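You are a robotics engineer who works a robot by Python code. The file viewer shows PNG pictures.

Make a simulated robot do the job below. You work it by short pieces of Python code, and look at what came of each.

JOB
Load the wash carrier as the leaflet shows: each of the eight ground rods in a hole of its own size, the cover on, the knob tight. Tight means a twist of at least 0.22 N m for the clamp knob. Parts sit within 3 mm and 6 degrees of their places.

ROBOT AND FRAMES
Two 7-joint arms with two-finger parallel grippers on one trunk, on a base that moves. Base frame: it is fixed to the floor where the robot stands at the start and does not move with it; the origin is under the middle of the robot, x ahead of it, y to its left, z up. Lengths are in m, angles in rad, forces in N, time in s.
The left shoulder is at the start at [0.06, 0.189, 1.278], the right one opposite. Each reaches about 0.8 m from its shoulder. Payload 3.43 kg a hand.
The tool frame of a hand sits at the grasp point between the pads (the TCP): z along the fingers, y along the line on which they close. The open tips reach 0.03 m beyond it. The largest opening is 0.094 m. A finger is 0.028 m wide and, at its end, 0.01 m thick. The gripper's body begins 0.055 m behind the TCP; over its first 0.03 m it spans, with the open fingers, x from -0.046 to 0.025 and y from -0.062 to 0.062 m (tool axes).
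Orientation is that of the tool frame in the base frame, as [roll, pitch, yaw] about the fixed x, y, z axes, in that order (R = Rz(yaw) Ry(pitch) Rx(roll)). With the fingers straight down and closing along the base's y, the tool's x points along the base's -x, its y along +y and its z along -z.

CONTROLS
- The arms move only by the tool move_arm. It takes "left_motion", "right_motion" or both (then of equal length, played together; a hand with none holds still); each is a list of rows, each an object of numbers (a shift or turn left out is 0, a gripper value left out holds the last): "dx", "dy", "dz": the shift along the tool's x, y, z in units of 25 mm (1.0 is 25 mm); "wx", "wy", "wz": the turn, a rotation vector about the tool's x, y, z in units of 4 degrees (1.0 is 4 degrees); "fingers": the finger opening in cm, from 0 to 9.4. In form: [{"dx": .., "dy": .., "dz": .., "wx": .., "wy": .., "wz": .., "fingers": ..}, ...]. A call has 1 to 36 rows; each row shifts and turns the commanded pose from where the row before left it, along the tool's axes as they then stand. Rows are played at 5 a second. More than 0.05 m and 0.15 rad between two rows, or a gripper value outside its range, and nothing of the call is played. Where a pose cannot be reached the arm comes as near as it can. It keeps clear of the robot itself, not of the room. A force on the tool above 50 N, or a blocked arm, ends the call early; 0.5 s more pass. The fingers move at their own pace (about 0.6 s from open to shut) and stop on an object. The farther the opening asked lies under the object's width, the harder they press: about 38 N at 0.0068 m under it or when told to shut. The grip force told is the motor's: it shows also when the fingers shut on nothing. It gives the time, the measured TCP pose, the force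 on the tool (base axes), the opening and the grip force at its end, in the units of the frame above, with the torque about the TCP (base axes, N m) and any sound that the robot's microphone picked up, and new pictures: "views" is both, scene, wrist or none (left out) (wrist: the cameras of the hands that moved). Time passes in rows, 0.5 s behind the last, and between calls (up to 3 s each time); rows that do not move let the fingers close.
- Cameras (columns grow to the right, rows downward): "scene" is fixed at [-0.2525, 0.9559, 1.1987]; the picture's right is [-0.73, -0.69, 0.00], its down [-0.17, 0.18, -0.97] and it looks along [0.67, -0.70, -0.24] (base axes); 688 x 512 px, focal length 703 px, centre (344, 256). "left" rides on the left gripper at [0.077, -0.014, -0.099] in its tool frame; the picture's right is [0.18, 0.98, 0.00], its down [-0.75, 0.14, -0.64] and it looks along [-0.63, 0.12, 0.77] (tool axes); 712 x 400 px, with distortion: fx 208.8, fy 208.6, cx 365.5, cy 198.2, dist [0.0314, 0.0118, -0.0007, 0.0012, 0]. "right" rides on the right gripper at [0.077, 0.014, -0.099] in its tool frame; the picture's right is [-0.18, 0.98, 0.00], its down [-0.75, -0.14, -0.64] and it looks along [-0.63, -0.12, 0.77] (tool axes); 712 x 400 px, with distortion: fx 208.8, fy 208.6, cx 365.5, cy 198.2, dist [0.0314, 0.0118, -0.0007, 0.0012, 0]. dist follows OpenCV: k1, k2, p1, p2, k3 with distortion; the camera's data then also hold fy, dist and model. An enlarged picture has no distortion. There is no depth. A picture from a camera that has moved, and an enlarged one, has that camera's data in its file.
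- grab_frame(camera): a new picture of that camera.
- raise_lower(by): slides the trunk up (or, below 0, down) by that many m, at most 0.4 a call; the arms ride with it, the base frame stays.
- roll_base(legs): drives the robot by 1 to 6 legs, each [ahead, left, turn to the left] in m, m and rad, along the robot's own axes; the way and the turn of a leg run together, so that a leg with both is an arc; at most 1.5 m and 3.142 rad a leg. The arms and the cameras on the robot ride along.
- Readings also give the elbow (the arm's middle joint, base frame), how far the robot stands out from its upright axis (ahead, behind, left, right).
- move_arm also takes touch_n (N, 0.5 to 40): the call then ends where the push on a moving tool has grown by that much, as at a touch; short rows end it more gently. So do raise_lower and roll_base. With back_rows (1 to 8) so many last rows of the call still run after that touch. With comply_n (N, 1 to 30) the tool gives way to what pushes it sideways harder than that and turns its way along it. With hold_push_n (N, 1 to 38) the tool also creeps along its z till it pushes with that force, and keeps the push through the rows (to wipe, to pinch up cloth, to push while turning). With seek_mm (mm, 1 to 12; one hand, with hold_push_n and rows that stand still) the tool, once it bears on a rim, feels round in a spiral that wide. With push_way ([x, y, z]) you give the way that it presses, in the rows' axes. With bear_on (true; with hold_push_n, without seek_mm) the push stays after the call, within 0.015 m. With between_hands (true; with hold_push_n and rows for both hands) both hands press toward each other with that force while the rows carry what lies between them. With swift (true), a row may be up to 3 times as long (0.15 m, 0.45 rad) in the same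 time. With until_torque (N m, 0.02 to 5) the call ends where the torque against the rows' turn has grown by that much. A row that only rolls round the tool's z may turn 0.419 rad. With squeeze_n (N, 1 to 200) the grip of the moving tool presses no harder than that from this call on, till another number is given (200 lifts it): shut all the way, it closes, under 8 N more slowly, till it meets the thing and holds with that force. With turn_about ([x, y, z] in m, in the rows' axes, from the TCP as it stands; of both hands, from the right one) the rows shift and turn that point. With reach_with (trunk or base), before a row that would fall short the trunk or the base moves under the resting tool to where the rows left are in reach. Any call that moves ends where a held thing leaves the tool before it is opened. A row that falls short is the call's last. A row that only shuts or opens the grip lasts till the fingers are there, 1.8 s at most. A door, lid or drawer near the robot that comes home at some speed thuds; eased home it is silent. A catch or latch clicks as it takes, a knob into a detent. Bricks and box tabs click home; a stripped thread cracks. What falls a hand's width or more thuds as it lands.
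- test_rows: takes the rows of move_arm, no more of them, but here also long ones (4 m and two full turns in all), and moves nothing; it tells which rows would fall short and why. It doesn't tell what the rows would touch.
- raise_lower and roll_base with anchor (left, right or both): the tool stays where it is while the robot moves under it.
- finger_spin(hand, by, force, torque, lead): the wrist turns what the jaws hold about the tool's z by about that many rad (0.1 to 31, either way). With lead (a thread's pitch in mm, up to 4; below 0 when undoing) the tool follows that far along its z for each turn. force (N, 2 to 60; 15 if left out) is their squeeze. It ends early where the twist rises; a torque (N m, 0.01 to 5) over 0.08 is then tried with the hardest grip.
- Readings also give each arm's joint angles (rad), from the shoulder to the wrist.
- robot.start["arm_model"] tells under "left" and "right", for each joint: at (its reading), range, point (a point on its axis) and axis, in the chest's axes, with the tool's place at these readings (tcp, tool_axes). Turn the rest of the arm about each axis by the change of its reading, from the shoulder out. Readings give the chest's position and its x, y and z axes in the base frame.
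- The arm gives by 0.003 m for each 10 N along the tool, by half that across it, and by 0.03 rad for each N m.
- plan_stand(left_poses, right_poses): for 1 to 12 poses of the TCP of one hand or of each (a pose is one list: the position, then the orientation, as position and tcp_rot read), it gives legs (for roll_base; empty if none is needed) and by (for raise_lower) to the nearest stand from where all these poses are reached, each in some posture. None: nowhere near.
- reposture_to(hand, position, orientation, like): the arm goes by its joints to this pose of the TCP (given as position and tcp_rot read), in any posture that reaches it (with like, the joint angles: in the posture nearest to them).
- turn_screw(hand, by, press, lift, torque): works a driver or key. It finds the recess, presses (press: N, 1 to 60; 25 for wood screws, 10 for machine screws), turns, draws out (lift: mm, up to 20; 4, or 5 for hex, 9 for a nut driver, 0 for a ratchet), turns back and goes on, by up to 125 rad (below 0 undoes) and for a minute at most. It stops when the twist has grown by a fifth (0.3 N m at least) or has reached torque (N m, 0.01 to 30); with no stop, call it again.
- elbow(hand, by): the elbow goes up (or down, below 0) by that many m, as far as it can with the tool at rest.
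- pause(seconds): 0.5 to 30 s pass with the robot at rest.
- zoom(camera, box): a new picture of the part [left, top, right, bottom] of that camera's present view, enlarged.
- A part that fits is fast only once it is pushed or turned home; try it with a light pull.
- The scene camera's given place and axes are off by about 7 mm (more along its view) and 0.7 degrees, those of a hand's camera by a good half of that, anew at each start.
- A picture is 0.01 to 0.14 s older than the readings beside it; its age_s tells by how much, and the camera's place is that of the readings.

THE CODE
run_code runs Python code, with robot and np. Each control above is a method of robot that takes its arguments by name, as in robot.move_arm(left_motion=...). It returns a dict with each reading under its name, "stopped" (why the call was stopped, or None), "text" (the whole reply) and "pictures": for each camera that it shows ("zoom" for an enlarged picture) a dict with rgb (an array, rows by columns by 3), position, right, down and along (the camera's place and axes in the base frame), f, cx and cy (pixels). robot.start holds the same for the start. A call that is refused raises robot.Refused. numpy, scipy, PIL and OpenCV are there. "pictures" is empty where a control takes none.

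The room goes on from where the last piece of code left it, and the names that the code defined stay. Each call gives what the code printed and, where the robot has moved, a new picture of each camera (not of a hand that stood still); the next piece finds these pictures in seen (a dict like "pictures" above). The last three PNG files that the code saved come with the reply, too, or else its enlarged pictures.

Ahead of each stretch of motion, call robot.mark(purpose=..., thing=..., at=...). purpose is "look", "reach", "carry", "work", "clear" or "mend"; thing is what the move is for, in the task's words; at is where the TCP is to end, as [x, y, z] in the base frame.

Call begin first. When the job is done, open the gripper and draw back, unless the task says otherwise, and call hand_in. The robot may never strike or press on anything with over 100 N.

Request:
begin()

```text
The code runs in /workdir/runs/start0.
time_s: 0.0
left_position: [0.3268, 0.3328, 1.1419]
left_tcp_rot: [3.141, -0.002, -3.14]
left_contact_force: [0.2, -0.4, 0.2]
left_wrist_torque: [0.02, -0.01, -0.03]
left_finger_gap: 0.0938
left_grip_force: 0.1
left_joint angles: [0.497, 0.124, 0.379, 2.07, 0.0, 0.571, -0.497]
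left_elbow: [0.1712, 0.2478, 1.5553]
right_position: [0.3862, -0.3377, 1.1506]
right_tcp_rot: [3.141, -0.003, 3.141]
right_contact_force: [0.3, 0.3, -0.1]
right_wrist_torque: [-0.04, 0.02, 0.01]
right_finger_gap: 0.0939
right_grip_force: 0.2
right_joint angles: [0.431, 0.325, 0.216, 1.93, 0.0, 0.67, -0.431]
right_elbow: [0.2061, -0.2564, 1.5475]
trunk travel left (down, up): [-0.85, 0.14]
robot x, y, heading: [0.0015, 0.0004, -0.001]
stands out: [0.439, 0.23, 0.395, 0.4]
chest position: [0.0026, -0.0001, 1.2769]
chest axes: [[1.0, 0.0, -0.0011], [0.0, 1.0, 0.0], [0.0011, 0.0, 1.0]]
at 0 s; pictures: scene, right, left
```

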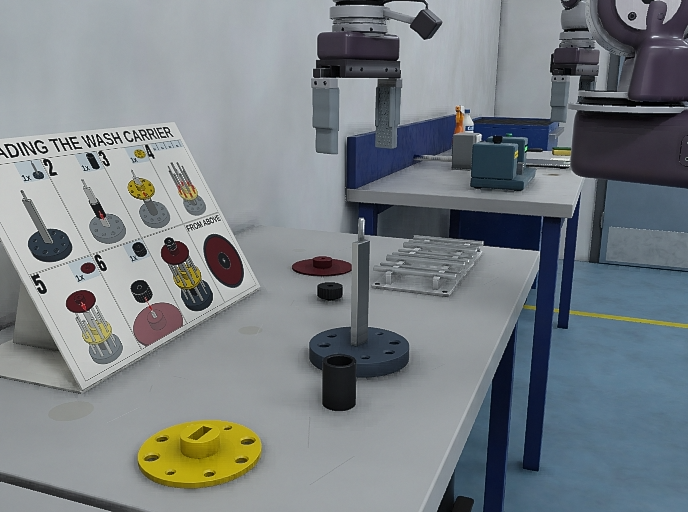

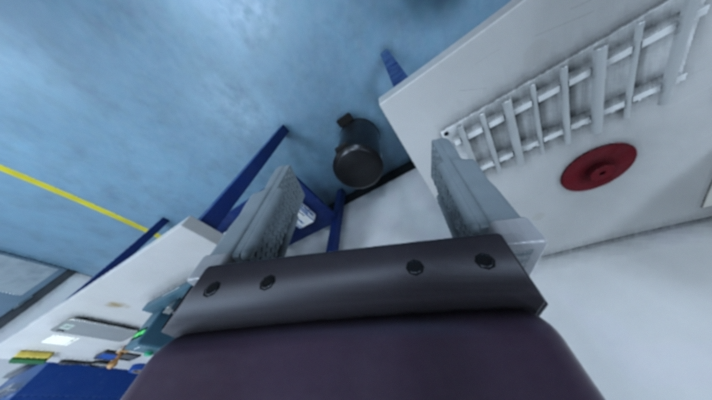

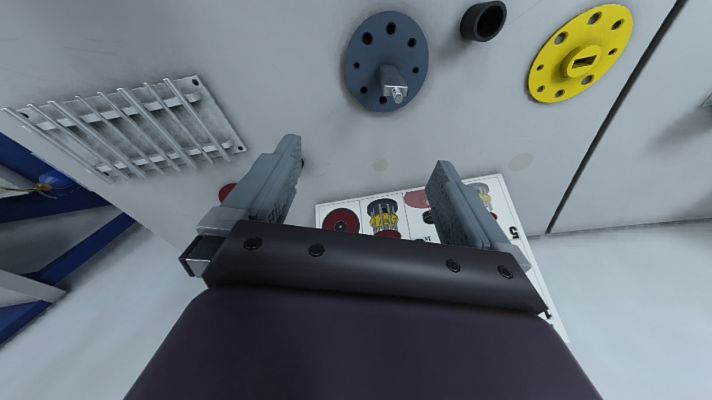

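```python
from PIL import Image
print(robot.start.keys())
for k,v in robot.start['pictures'].items():
    print(k,{a:b for a,b in v.items() if a!='rgb'})
print(robot.start['arm_model'])
z=robot.zoom(camera='scene',box=[0,110,280,400])
Image.fromarray(z['pictures']['zoom']['rgb']).save('a.png')
print({a:b for a,b in z['pictures']['zoom'].items() if a!='rgb'}, z['pictures']['zoom']['rgb'].shape)
z=robot.zoom(camera='scene',box=[0,130,140,270])
Image.fromarray(z['pictures']['zoom']['rgb']).save('b.png')
z=robot.zoom(camera='scene',box=[110,130,250,270])
Image.fromarray(z['pictures']['zoom']['rgb']).save('c.png')
```

```text
dict_keys(['stopped', 'text', 'time_s', 'left_position', 'left_tcp_rot', 'left_contact_force', 'left_wrist_torque', 'left_finger_gap', 'left_grip_force', 'left_joint angles', 'left_elbow', 'right_position', 'right_tcp_rot', 'right_contact_force', 'right_wrist_torque', 'right_finger_gap', 'right_grip_force', 'right_joint angles', 'right_elbow', 'trunk travel left (down, up)', 'robot x, y, heading', 'stands out', 'chest position', 'chest axes', 'pictures', 'arm_model'])
scene {'position': array([-0.2525,  0.9559,  1.1987]), 'right': array([-0.7259, -0.6878,  0.    ]), 'down': array([-0.1671,  0.1763, -0.97  ]), 'along': array([ 0.6672, -0.7041, -0.2429]), 'f': 703.4, 'cx': 344.0, 'cy': 256.0, 'age_s': 0.134}
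right {'position': array([ 0.3084, -0.3254,  1.2499]), 'right': array([0.1838, 0.9829, 0.0012]), 'down': array([ 0.7537, -0.1416,  0.6418]), 'along': array([ 0.631 , -0.1171, -0.7669]), 'f': 208.8, 'cx': 365.5, 'cy': 198.2, 'fy': 208.6, 'dist': array([ 0.0314,  0.0118, -0.0007,  0.0012,  0.    ]), 'model': 'radial', 'age_s': 0.118}
left {'position': array([0.2493, 0.318 , 1.2417]), 'right': array([-1.835e-01,  9.830e-01, -3.000e-04]), 'down': array([0.754 , 0.141 , 0.6416]), 'along': array([ 0.6308,  0.1176, -0.7671]), 'f': 208.8, 'cx': 365.5, 'cy': 198.2, 'fy': 208.6, 'dist': array([ 0.0314,  0.0118, -0.0007,  0.0012,  0.    ]), 'model': 'radial', 'age_s': 0.14}
{'left': {'at': [0.49742, 0.12357, 0.37821, 2.06944, -0.00017, 0.57055, -0.49724], 'range': [[-2.25147, 2.25147], [-0.31416, 2.70526], [-0.45379, 1.65806], [0.03491, 2.56563], [-2.86234, 2.86234], [-2.00713, 0.95993], [-3.00197, 3.00197]], 'point': [[0.0587, 0.1889, -0.0995], [0.0585, 0.1889, 0.0005], [0.0756, 0.1982, 0.158], [0.1692, 0.2491, 0.2807], [0.236, 0.2854, 0.2266], [0.3235, 0.3327, 0.0719], [0.3236, 0.3327, 0.0019]], 'axis': [[-0.0011, 0.0, 1.0], [-0.4771, 0.8789, -0.0006], [-0.4771, 0.8789, -0.0006], [-0.4771, 0.8789, -0.0006], [-0.4755, -0.2576, 0.8411], [-0.4769, 0.8789, -0.0005], [-0.001, 0.0, 1.0]], 'slides': [False, False, False, False, False, False, False], 'tcp': [0.3237, 0.3327, -0.1331], 'tool_axes': [[-1.0, 0.0, -0.001], [0.0, 1.0, 0.0], [0.001, 0.0, -1.0]]}, 'right': {'at': [0.43057, 0.32411, 0.21625, 1.93033, -0.00017, 0.6709, -0.43057], 'range': [[-2.25147, 2.25147], [-0.31416, 2.70526], [-0.45379, 1.65806], [0.03491, 2.56563], [-2.86234, 2.86234], [-2.00713, 0.95993], [-3.00197, 3.00197]], 'point': [[0.0587, -0.1888, -0.0995], [0.0585, -0.1888, 0.0005], [0.1043, -0.2099, 0.151], [0.2054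, -0.2564, 0.2694], [0.2791, -0.2902, 0.2233], [0.3831, -0.3379, 0.0793], [0.3832, -0.3379, 0.0093]], 'axis': [[0.0011, 0.0, -1.0], [0.4174, 0.9087, 0.0004], [0.4174, 0.9087, 0.0004], [0.4174, 0.9087, 0.0004], [0.5657, -0.2595, -0.7827], [0.4174, 0.9087, 0.0004], [0.001, -0.0001, -1.0]], 'slides': [False, False, False, False, False, False, False], 'tcp': [0.3833, -0.3379, -0.1257], 'tool_axes': [[-1.0, 0.0, -0.001], [0.0, 1.0, -0.0001], [0.001, -0.0001, -1.0]]}}
{'position': array([-0.2525,  0.9559,  1.1987]), 'right': array([-0.7259, -0.6878,  0.    ]), 'down': array([-0.1671,  0.1763, -0.97  ]), 'along': array([ 0.6672, -0.7041, -0.2429]), 'f': 1241.8, 'cx': 607.3, 'cy': 257.8, 'age_s': 0.134} (512, 688, 3)
at 0 s; pictures: a.png, b.png, c.png
```

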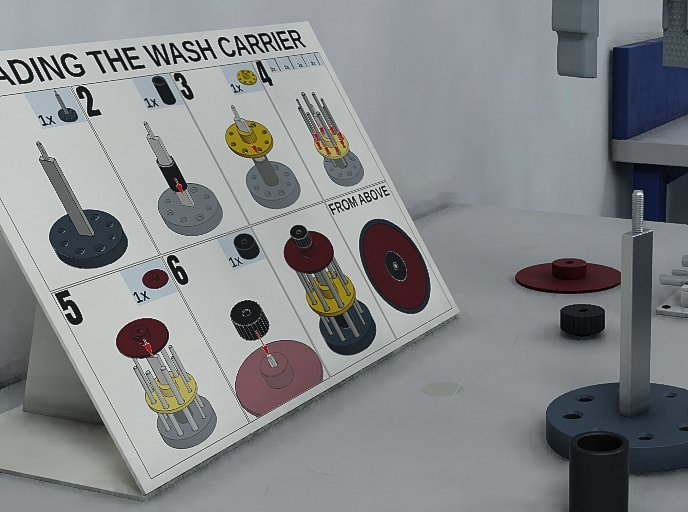

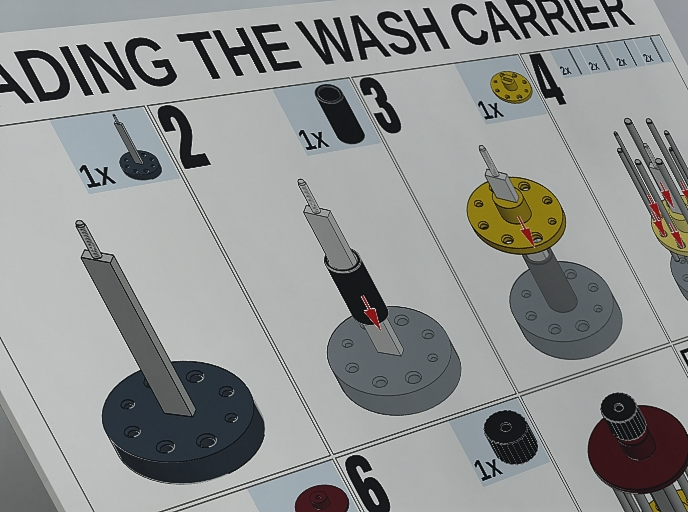

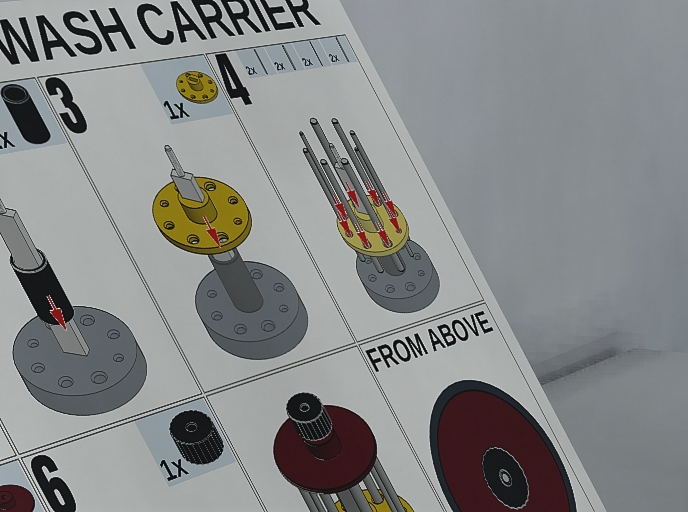

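```python
import pickle
ZS={}
def zm(cam,box,name,save=True):
    z=robot.zoom(camera=cam,box=box)['pictures']['zoom']
    ZS[name]=z
    if save: Image.fromarray(z['rgb']).save(name+'.png')
    return z
zm('scene',[295,300,425,400],'s_base')
zm('scene',[130,400,270,500],'s_plate')
zm('scene',[365,215,495,305],'s_rods')
```

```text
at 0 s; pictures: s_base.png, s_plate.png, s_rods.png
```

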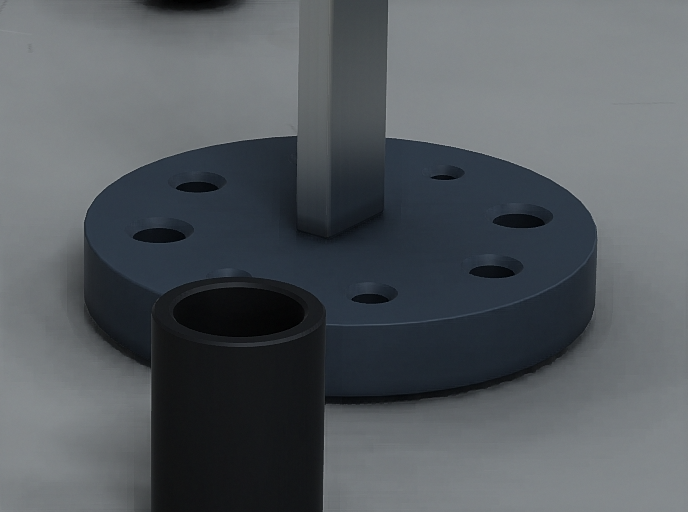

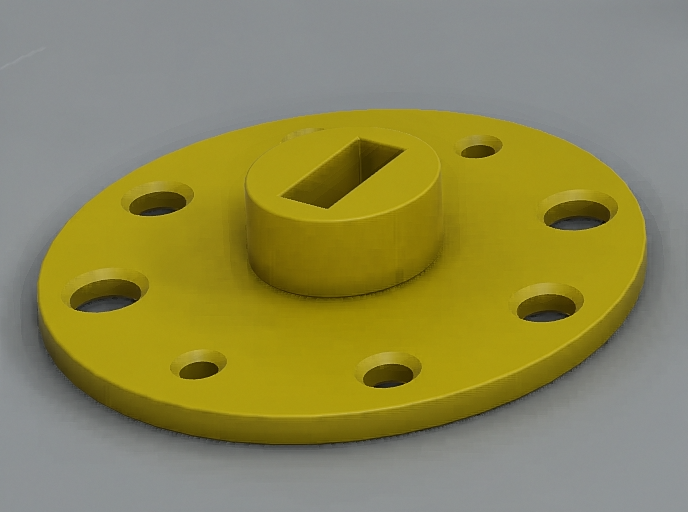

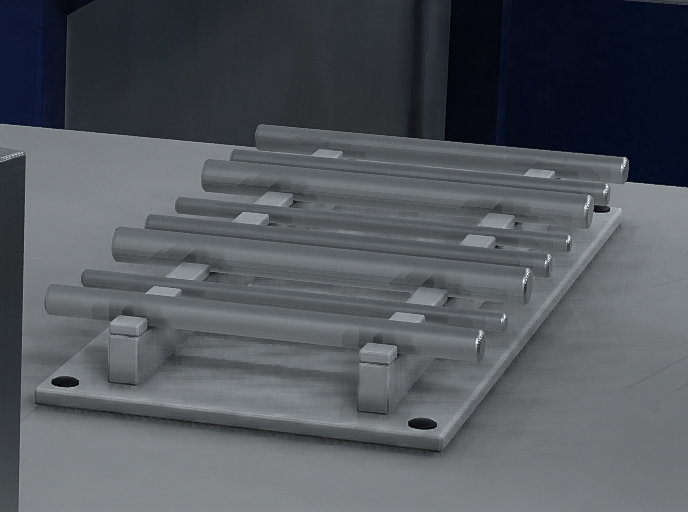

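```python
zm('left',[330,0,450,120],'l_base')
zm('left',[515,0,645,110],'l_plate')
zm('left',[0,60,260,200],'l_rods')
for k in ['l_base','l_plate','l_rods']:
    print({a:b for a,b in ZS[k].items() if a!='rgb'}, ZS[k]['rgb'].shape)
```

```text
{'position': array([0.2493, 0.318 , 1.2417]), 'right': array([-1.835e-01,  9.830e-01, -3.000e-04]), 'down': array([0.754 , 0.141 , 0.6416]), 'along': array([ 0.6308,  0.1176, -0.7671]), 'f': 729.0, 'cx': 272.0, 'cy': 667.3, 'age_s': 0.14} (398, 712, 3)
{'position': array([0.2493, 0.318 , 1.2417]), 'right': array([-1.835e-01,  9.830e-01, -3.000e-04]), 'down': array([0.754 , 0.141 , 0.6416]), 'along': array([ 0.6308,  0.1176, -0.7671]), 'f': 784.2, 'cx': -389.7, 'cy': 701.5, 'age_s': 0.14} (398, 712, 3)
{'position': array([0.2493, 0.318 , 1.2417]), 'right': array([-1.835e-01,  9.830e-01, -3.000e-04]), 'down': array([0.754 , 0.141 , 0.6416]), 'along': array([ 0.6308,  0.1176, -0.7671]), 'f': 607.8, 'cx': 974.3, 'cy': 392.1, 'age_s': 0.14} (398, 712, 3)
at 0 s; pictures: l_base.png, l_plate.png, l_rods.png
```

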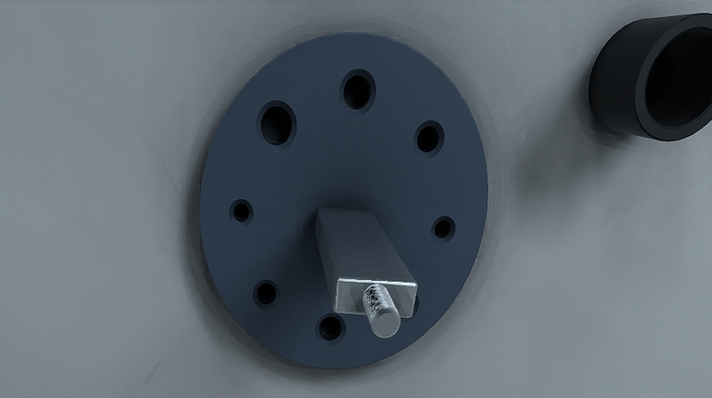

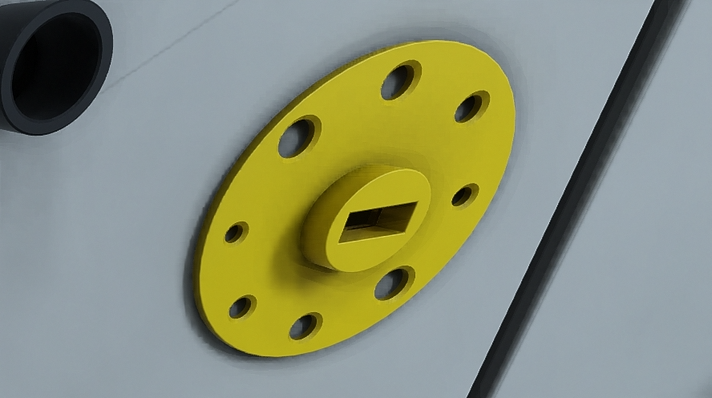

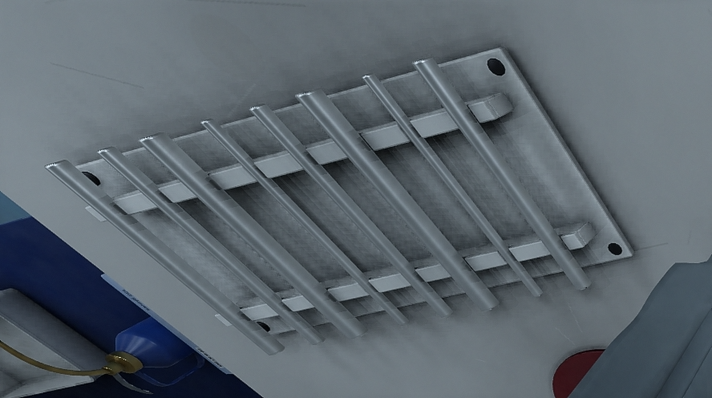

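```python
zm('scene',[280,235,380,310],'s_cover')
zm('scene',[20,240,240,380],'s_leaf2')
zm('right',[430,0,712,200],'r_rods')
```

```text
at 0 s; pictures: s_cover.png, s_leaf2.png, r_rods.png
```

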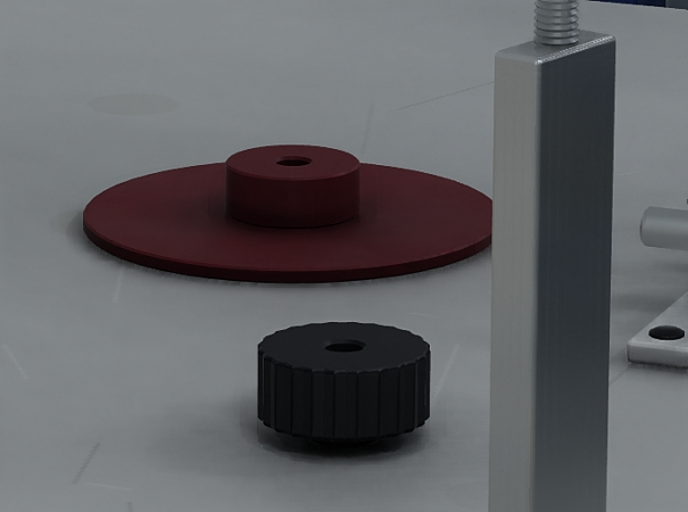

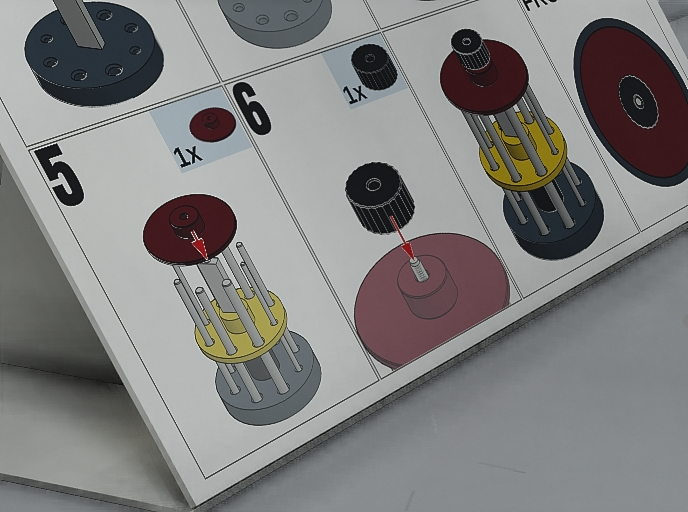

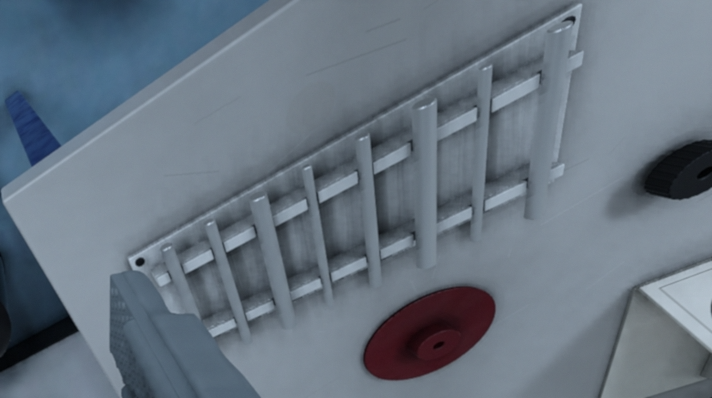

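```python
import cv2
from scipy.spatial.transform import Rotation as Rot
from scipy.optimize import least_squares
np.set_printoptions(precision=4,suppress=True,linewidth=160)
def axes(z):
    M=np.array([z['right'],z['down'],z['along']]).T
    U,S,Vt=np.linalg.svd(M); return U@Vt
def ray(z,u,v):
    if 'dist' in z:
        K=np.array([[z['f'],0,z['cx']],[0,z.get('fy',z['f']),z['cy']],[0,0,1]])
        x,y=cv2.undistortPoints(np.array([[[u,v]]],float),K,np.array(z['dist']))[0,0]
    else:
        x,y=(u-z['cx'])/z['f'],(v-z['cy'])/z['f']
    d=axes(z)@np.array([x,y,1.]); return np.array(z['position'],float),d/np.linalg.norm(d)
def tri(*obs):
    A=np.zeros((3,3));b=np.zeros(3);rs=[ray(*o) for o in obs]
    for p,d in rs:
        M=np.eye(3)-np.outer(d,d);A+=M;b+=M@p
    X=np.linalg.solve(A,b)
    return X,[round(float(np.linalg.norm(np.cross(X-p,d))),4) for p,d in rs]
def onz(z,u,v,h):
    p,d=ray(z,u,v); return p+d*(h-p[2])/d[2]
def proj(z,X):
    X=np.atleast_2d(X); c=(X-z['position'])@axes(z)
    x=c[:,0]/c[:,2];y=c[:,1]/c[:,2]
    if 'dist' in z:
        k1,k2,p1,p2,k3=z['dist'];r2=x*x+y*y;g=1+k1*r2+k2*r2*r2
        x,y=x*g+2*p1*x*y+p2*(r2+2*x*x),y*g+p1*(r2+2*y*y)+2*p2*x*y
    return np.stack([z['cx']+z['f']*x,z['cy']+z.get('fy',z['f'])*y],1)
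L,S=ZS['l_base'],ZS['s_base']
for n,a,b in [('a',(276,124),(522,216)),('b',(358,90),(496,266)),('c',(429,137),(374,292)),('f',(330,327),(200,182)),('h',(241,211),(446,172))]:
    print(n,*tri((L,*a),(S,*b)))
L,S=ZS['l_plate'],ZS['s_plate']
for n,a,b in [('a',(299,136),(576,208)),('b',(400,80),(547,300)),('c',(471,106),(389,367)),('d',(464,195),(198,363)),('e',(393,283),(106,289)),('f',(305,326),(158,197)),('h',(236,232),(478,146))]:
    print(n,*tri((L,*a),(S,*b)))
print('rack holes')
print(tri((ZS['l_rods'],496,67),(ZS['s_rods'],422,423),(ZS['r_rods'],569,20)))
print(tri((ZS['l_rods'],615,248),(ZS['s_rods'],65,381)))
print(tri((ZS['l_rods'],91,178),(ZS['s_rods'],600,209),(ZS['r_rods'],140,262)))
print('cover',tri((ZS['s_cover'],293,161),(ZS['r_rods'],438,345)))
print('knob',tri((ZS['s_cover'],344,346),(ZS['r_rods'],706,172)))
zm('scene',[335,205,395,265],'s_top')
zm('scene',[300,345,380,415],'s_spacer')
zm('left',[445,0,525,50],'l_spacer')
```

```text
a [0.2664 0.3213 0.8844] [0.003, 0.003]
b [0.2503 0.3503 0.8844] [0.0029, 0.0029]
c [0.2597 0.3819 0.8849] [0.0026, 0.0026]
f [0.3358 0.3601 0.8861] [0.002, 0.002]
h [0.2979 0.3125 0.8854] [0.0028, 0.0028]
a [0.2266 0.5834 0.8699] [0.0005, 0.0005]
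b [0.2047 0.608  0.8695] [0.0006, 0.0006]
c [0.2067 0.6411 0.8694] [0.0002, 0.0002]
d [0.2317 0.6635 0.8695] [0.0001, 0.0001]
e [0.2647 0.6613 0.8699] [0.0003, 0.0003]
f [0.2865 0.6364 0.8704] [0.0003, 0.0003]
h [0.2596 0.5814 0.8702] [0.0004, 0.0004]
rack holes
(array([0.3736, 0.0675, 0.8687]), [0.0042, 0.0047, 0.0019])
(array([0.4698, 0.1187, 0.876 ]), [0.0029, 0.0029])
(array([ 0.4904, -0.2058,  0.8671]), [0.0061, 0.0068, 0.005])
cover (array([0.6278, 0.0856, 0.8862]), [0.0025, 0.0025])
knob (array([0.4896, 0.2066, 0.8886]), [0.0022, 0.0022])
at 0 s; pictures: s_top.png, s_spacer.png, l_spacer.png
```

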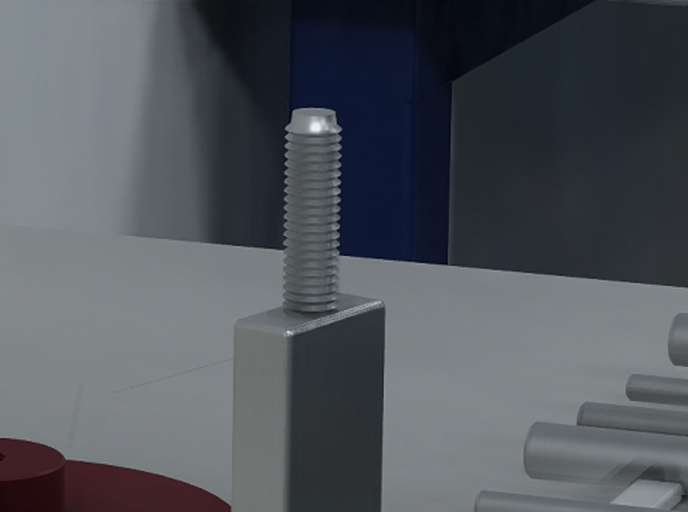

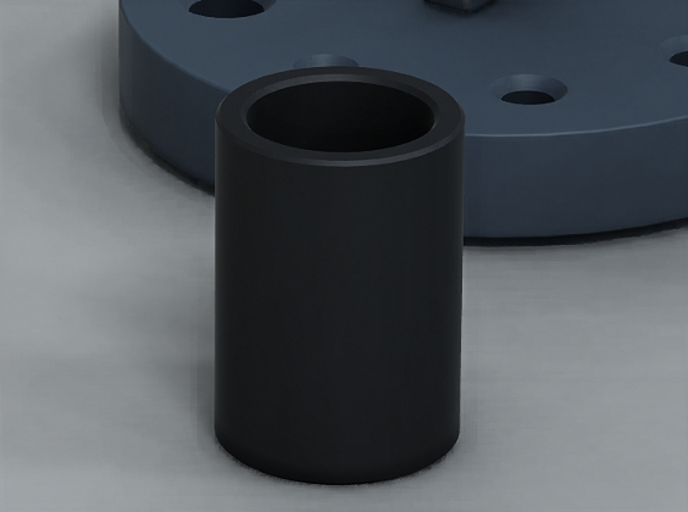

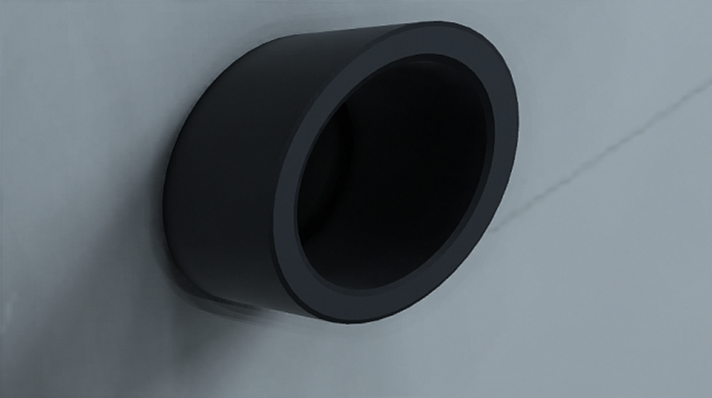

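```python
zm('scene',[290,0,470,160],'s_lgrip')
zm('scene',[305,70,415,160],'s_lfing')
zm('left',[170,110,550,330],'l_fing')
print(tri((ZS['s_top'],314,113),(ZS['l_base'],386,323)))
print(tri((ZS['s_top'],289,333),(ZS['l_base'],417,283)))
print(tri((ZS['s_top'],385,303),(ZS['l_base'],337,278)))
print(tri((ZS['s_top'],234,322),(ZS['l_base'],414,318)))
print('spacer',tri((ZS['s_spacer'],340,114),(ZS['l_spacer'],396,172)))
```

```text
(array([0.2929, 0.3544, 1.042 ]), [0.0028, 0.0028])
(array([0.2876, 0.3653, 1.0136]), [0.0029, 0.0029])
(array([0.2903, 0.3427, 1.0135]), [0.0031, 0.0031])
(array([0.2963, 0.3671, 1.0142]), [0.0031, 0.0031])
spacer (array([0.2263, 0.4603, 0.9135]), [0.0019, 0.0019])
at 0 s; pictures: s_lgrip.png, s_lfing.png, l_fing.png
```

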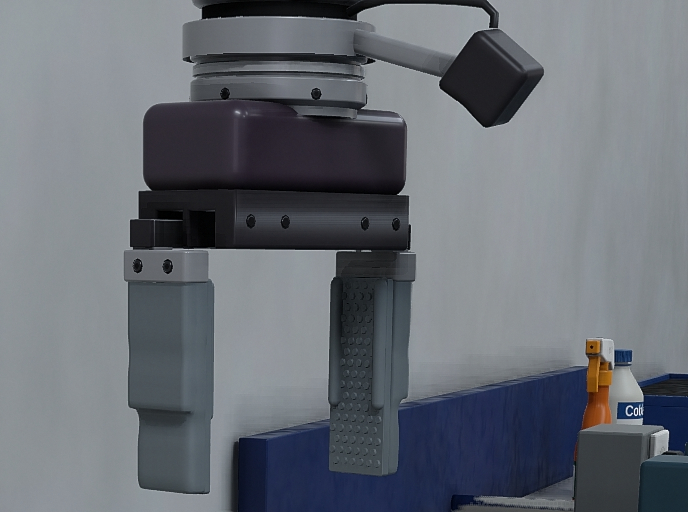

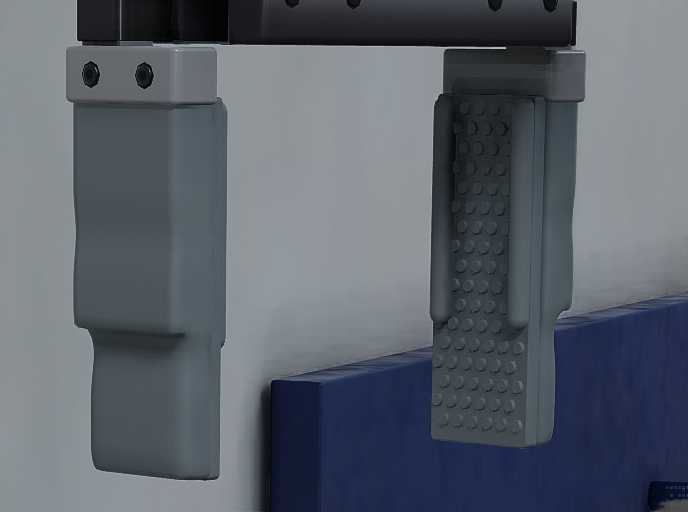

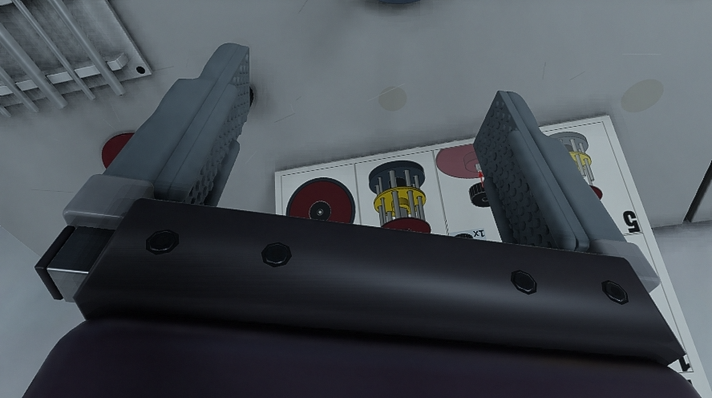

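```python
def Rof(rpy): return Rot.from_euler('xyz',rpy).as_matrix()
def pose(r,h): return np.array(r[h+'_position'],float),Rof(r[h+'_tcp_rot'])
def drawpoly(img,z,P,col=(255,0,0),closed=False):
    uv=proj(z,np.array(P)); cv2.polylines(img,[np.round(uv*16).astype(np.int32)],closed,col,1,cv2.LINE_AA,4)
def boxedges(lo,hi):
    import itertools
    C=np.array(list(itertools.product(*zip(lo,hi))))
    return [(C[i],C[j]) for i in range(8) for j in range(i+1,8) if bin(i^j).count('1')==1]
def drawgrip(img,z,p,R,gap):
    for lo,hi in [((-.014,gap/2,0.0),(.014,gap/2+.01,.03)),((-.014,-gap/2-.01,0.0),(.014,-gap/2,.03))]:
        for a,b in boxedges(lo,hi): drawpoly(img,z,[p+R@a,p+R@b])
p,R=pose(robot.start,'left')
for n in ['s_lfing','l_fing']:
    img=ZS[n]['rgb'].copy(); drawgrip(img,ZS[n],p,R,0.0938); Image.fromarray(img).save('o_'+n+'.png')
zm('scene',[535,40,625,140],'s_rfing',False)
p,R=pose(robot.start,'right')
n='s_rfing';img=ZS[n]['rgb'].copy(); drawgrip(img,ZS[n],p,R,0.0938); Image.fromarray(img).save('o_'+n+'.png')
```

```text
at 0 s; pictures: o_s_lfing.png, o_l_fing.png, o_s_rfing.png
```

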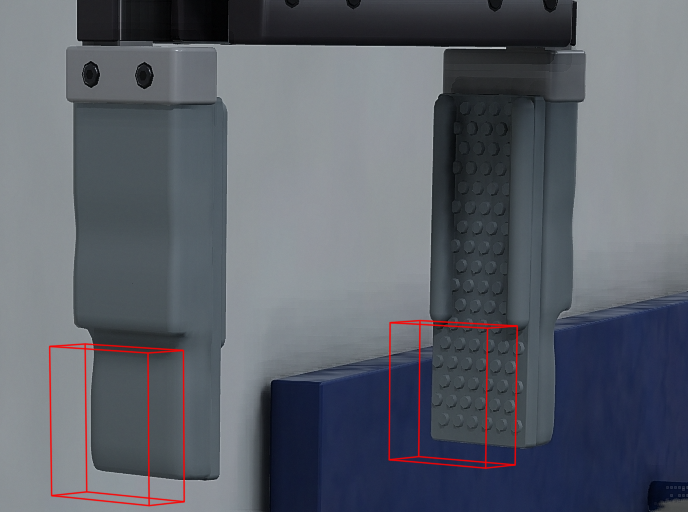

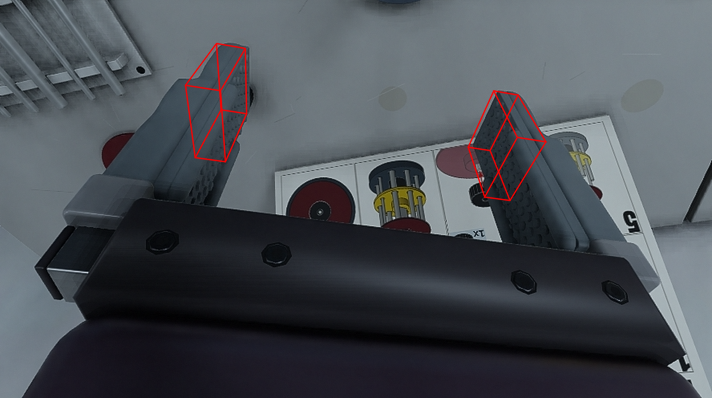

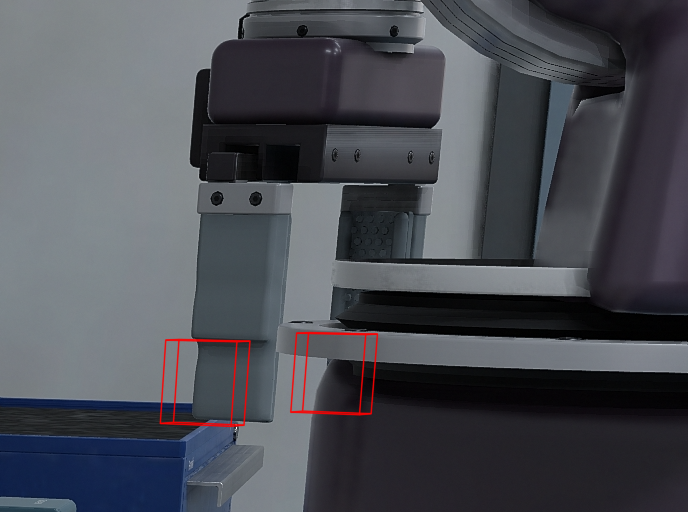

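```python
# ---------- camera corrections (camera frame: rot vec, shift)
CAL={'scene':np.zeros(6),'left':np.zeros(6),'right':np.zeros(6)}
def camof(n): return {'s':'scene','l':'left','r':'right'}[n[0]]
def cor(n,cal=None):
    z=dict(ZS[n]); c=(cal or CAL)[camof(n)]
    A=axes(z); B=A@Rot.from_rotvec(c[:3]).as_matrix()
    z['position']=np.array(z['position'])+A@c[3:]; z['right'],z['down'],z['along']=B.T
    return z
OBS=[] # (point name, picture, u, v)
def ob(n,*a):
    for i in range(0,len(a),3): OBS.append((n,a[i],a[i+1],a[i+2]))
for n,a,b in [('a',(276,124),(522,216)),('b',(358,90),(496,266)),('c',(429,137),(374,292)),('f',(330,327),(200,182)),('h',(241,211),(446,172))]:
    ob('B'+n,'l_base',*a,'s_base',*b)
for n,a,b in [('a',(299,136),(576,208)),('b',(400,80),(547,300)),('c',(471,106),(389,367)),('d',(464,195),(198,363)),('e',(393,283),(106,289)),('f',(305,326),(158,197)),('h',(236,232),(478,146))]:
    ob('P'+n,'l_plate',*a,'s_plate',*b)
ob('K1','l_rods',496,67,'s_rods',422,423,'r_rods',569,20)
ob('K2','l_rods',615,248,'s_rods',65,381)
ob('K3','l_rods',91,178,'s_rods',600,209,'r_rods',140,262)
ob('cover','s_cover',293,161,'r_rods',438,345)
ob('knob','s_cover',344,346,'r_rods',706,172)
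ob('stud','s_top',314,113,'l_base',386,323)
ob('sp','s_spacer',340,114,'l_spacer',396,172)
FIX=[] # (known point, picture, u, v, sigma m)
p,R=pose(robot.start,'left');g=.0469
FIX+=[(p+R@[-.014,-g,.03],'s_lfing',431,440,.0007),(p+R@[.014,-g,.03],'s_lfing',525,448,.0007),(p+R@[.014,g,.03],'s_lfing',220,479,.0007)]
FIX+=[(p+R@[.014,-g,.03],'l_fing',249,46,.0007),(p+R@[.014,g,.03],'l_fing',498,91,.0007)]
p,R=pose(robot.start,'right')
FIX+=[(p+R@[.014,g,.03],'s_rfing',273,422,.001)]
def angres(z,X,u,v):
    p,d=ray(z,u,v); w=X-p; e=w-d*(w@d); A=axes(z)
    e1=np.cross(A[:,1],d);e1/=np.linalg.norm(e1);e2=np.cross(d,e1)
    return np.array([e@e1,e@e2])
def bundle(verbose=True):
    names=sorted({o[0] for o in OBS})
    X0=[tri(*[(cor(o[1]),o[2],o[3]) for o in OBS if o[0]==n])[0] for n in names]
    pics={o[1] for o in OBS}|{f[1] for f in FIX}
    def f(x):
        cal={'scene':x[:6],'left':x[6:12],'right':x[12:18]};X=dict(zip(names,x[18:].reshape(-1,3)))
        Z={n:cor(n,cal) for n in pics}
        r=[x[:3]/.008,x[3:6]/.006,x[6:9]/.005,x[9:12]/.003,x[12:15]/.005,x[15:18]/.003]
        for n,pic,u,v in OBS: r.append(angres(Z[pic],X[n],u,v)/(.001 if pic[0]=='r' else .0004))
        for P,pic,u,v,s in FIX: r.append(angres(Z[pic],P,u,v)/s)
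        r.append(np.array([X['B'+k][2]-X['Ba'][2] for k in 'bcfh'])/.0002)
        r.append(np.array([X['P'+k][2]-X['Pa'][2] for k in 'bcdefh'])/.0002)
        r.append(np.array([X[k][2]-X['K1'][2] for k in ['K2','K3']])/.0003)
        return np.concatenate(r)
    s=least_squares(f,np.concatenate([CAL['scene'],CAL['left'],CAL['right'],np.ravel(X0)]),x_scale=.001)
    CAL.update(scene=s.x[:6],left=s.x[6:12],right=s.x[12:18])
    X=dict(zip(names,s.x[18:].reshape(-1,3)))
    if verbose:
        print(CAL,'rms',np.sqrt(np.mean(s.fun**2)),'max',np.abs(s.fun).max())
        for n in names: print(n,X[n])
    return X
PT=bundle()
# ---------- kinematics
AM=robot.start['arm_model']
def fk(h,q,chest=None,full=False):
    m=AM[h];Rr=np.eye(3);t=np.zeros(3);pts=[];axs=[]
    for i in range(7):
        a=np.array(m['axis'][i]);a=a/np.linalg.norm(a);c=np.array(m['point'][i])
        pts.append(Rr@c+t);axs.append(Rr@a)
        Ri=cv2.Rodrigues(a*(q[i]-m['at'][i]))[0]
        t=t+Rr@(c-Ri@c);Rr=Rr@Ri
    ch=np.array([0.0026,-0.0001,1.2769]) if chest is None else np.array(chest)
    p=Rr@np.array(m['tcp'])+t+ch;R=Rr@np.array(m['tool_axes']).T
    return (p,R,np.array(pts)+ch,np.array(axs)) if full else (p,R)
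def ik(h,p,R,q0,chest=None,it=60,marg=0.03):
    q=np.array(q0,float);rg=np.array(AM[h]['range']);lo,hi=rg[:,0]+marg,rg[:,1]-marg
    for k in range(it):
        pp,RR,P,A=fk(h,q,chest,True)
        e=np.concatenate([p-pp,0.25*cv2.Rodrigues(R@RR.T)[0].ravel()])
        if np.linalg.norm(e)<2e-4: break
        J=np.vstack([np.cross(A,pp-P).T,0.25*A.T]);free=np.ones(7,bool)
        for _ in range(4):
            Jf=J*free;dq=Jf.T@np.linalg.solve(Jf@Jf.T+4e-4*np.eye(6),e)
            bad=((q<=lo+1e-9)&(dq<0))|((q>=hi-1e-9)&(dq>0))
            if not bad.any(): break
            free&=~bad
        dq*=min(1,0.3/max(np.abs(dq).max(),1e-9));q=np.clip(q+dq,lo,hi)
    return q,np.linalg.norm(e)
print(fk('left',robot.start['left_joint angles']))
```

```text
{'scene': array([-0.0018, -0.0033, -0.0117, -0.0039,  0.0035, -0.0011]), 'left': array([-0.0052, -0.0018, -0.0016, -0.0014,  0.0005, -0.0028]), 'right': array([ 0.0041, -0.0052,  0.0017,  0.0025, -0.0026,  0.0036])} rms 0.5045576474859687 max 1.6820210156186952
Ba [0.2699 0.3211 0.8786]
Bb [0.2534 0.3506 0.8786]
Bc [0.2627 0.3829 0.8786]
Bf [0.3408 0.3605 0.8786]
Bh [0.3023 0.3119 0.8786]
K1 [0.3772 0.0662 0.866 ]
K2 [0.482  0.1106 0.8661]
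K3 [ 0.4926 -0.2056  0.8661]
Pa [0.2276 0.5874 0.8639]
Pb [0.2052 0.6122 0.8639]
Pc [0.207  0.6456 0.8639]
Pd [0.2322 0.6684 0.8639]
Pe [0.2657 0.6663 0.8639]
Pf [0.2882 0.6414 0.8639]
Ph [0.2611 0.5856 0.8639]
cover [0.6329 0.0901 0.8776]
knob [0.4932 0.211  0.8812]
sp [0.228 0.463 0.908]
stud [0.2973 0.356  1.036 ]
(array([0.3258, 0.3322, 1.1433]), array([[-1.    ,  0.    , -0.0009],
       [ 0.    ,  1.    , -0.0011],
       [ 0.0009, -0.0011, -1.    ]]))
at 0 s; pictures: none, as the robot has not moved
```

```python
def rect(n,c,h,half,px=700,grid=0.01):
    z=cor(n) if isinstance(n,str) else n
    s=np.linspace(half,-half,px)
    X,Y=np.meshgrid(c[0]+s,c[1]+s,indexing='ij') # rows: +x up, cols: +y left
    uv=proj(z,np.stack([X.ravel(),Y.ravel(),np.full(X.size,h)],1)).astype(np.float32).reshape(px,px,2)
    return cv2.remap(z['rgb'],uv[...,0],uv[...,1],cv2.INTER_CUBIC)
def unrect(c,half,u,v,px=700): return np.array([c[0]+half-2*half*v/(px-1),c[1]+half-2*half*u/(px-1)])
def gam(im,g=0.6): return (255*(im/255.)**g).astype(np.uint8)
a=rect('l_base',(0.297,0.356),0.8786,0.07);b=rect('l_plate',(0.2467,0.627),0.8639,0.07)
Image.fromarray(np.hstack([gam(a),b])).save('a.png')
Image.fromarray(np.hstack([rect('l_rods',(0.485,-0.05),0.882,0.2),rect('r_rods',(0.485,-0.05),0.882,0.2)])).save('b.png')
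zm('scene',[368,225,488,300],'s_rods2',False)
Sr,Lr=cor('s_rods'),cor('l_rods')
near_s=[(481,346),(504,322),(528,286),(548,265),(568,243),(590,212),(607,195),(625,170)]
near_l=[(424,62),(370,77),(312,96),(259,109),(208,122),(153,139),(107,152),(59,165)]
far_s=[(47,299),(83,278),(115,244),(148,224),(178,205),(204,175),(232,157),(258,136)]
far_l=[(583,286),(537,293),(488,305),(446,312),(404,320),(359,334),(319,341),(277,351)]
for i in range(8):
    A,e1=tri((Sr,*near_s[i]),(Lr,*near_l[i]));B,e2=tri((Sr,*far_s[i]),(Lr,*far_l[i]))
    print(i,A,e1,B,e2,np.linalg.norm(A-B),np.degrees(np.arctan2(*(B-A)[[1,0]])))
```

```text
0 [0.3747 0.042  0.8859] [0.0005, 0.0005] [0.5037 0.0948 0.8855] [0.0005, 0.0005] 0.13943599668554085 22.24112860933446
1 [0.3886 0.0094 0.8845] [0.0004, 0.0004] [0.5168 0.0617 0.8838] [0.0008, 0.0008] 0.13847279449267488 22.194286523625625
2 [ 0.4035 -0.0245  0.8869] [0.0009, 0.0009] [0.5314 0.028  0.8867] [0.0011, 0.0011] 0.1382297681960701 22.315173264969804
3 [ 0.4175 -0.0579  0.8853] [0.0003, 0.0003] [ 0.5432 -0.0031  0.8862] [0.0009, 0.0009] 0.13707914576694807 23.576022121440023
4 [ 0.4311 -0.0907  0.8847] [0.0, 0.0] [ 0.5568 -0.0358  0.885 ] [0.0009, 0.0009] 0.13710748345411594 23.589292695436473
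5 [ 0.446  -0.1253  0.8869] [0.0005, 0.0005] [ 0.5733 -0.07    0.8876] [0.0005, 0.0005] 0.13884417505412963 23.490955985129876
6 [ 0.4606 -0.159   0.8849] [0.0003, 0.0003] [ 0.5857 -0.1017  0.8872] [0.0005, 0.0005] 0.13768084747872297 24.592561517789743
7 [ 0.4731 -0.1895  0.887 ] [0.0004, 0.0004] [ 0.6011 -0.1363  0.8873] [0.0003, 0.0003] 0.13861958739840582 22.577961128491165
at 0 s; pictures: a.png, b.png
```

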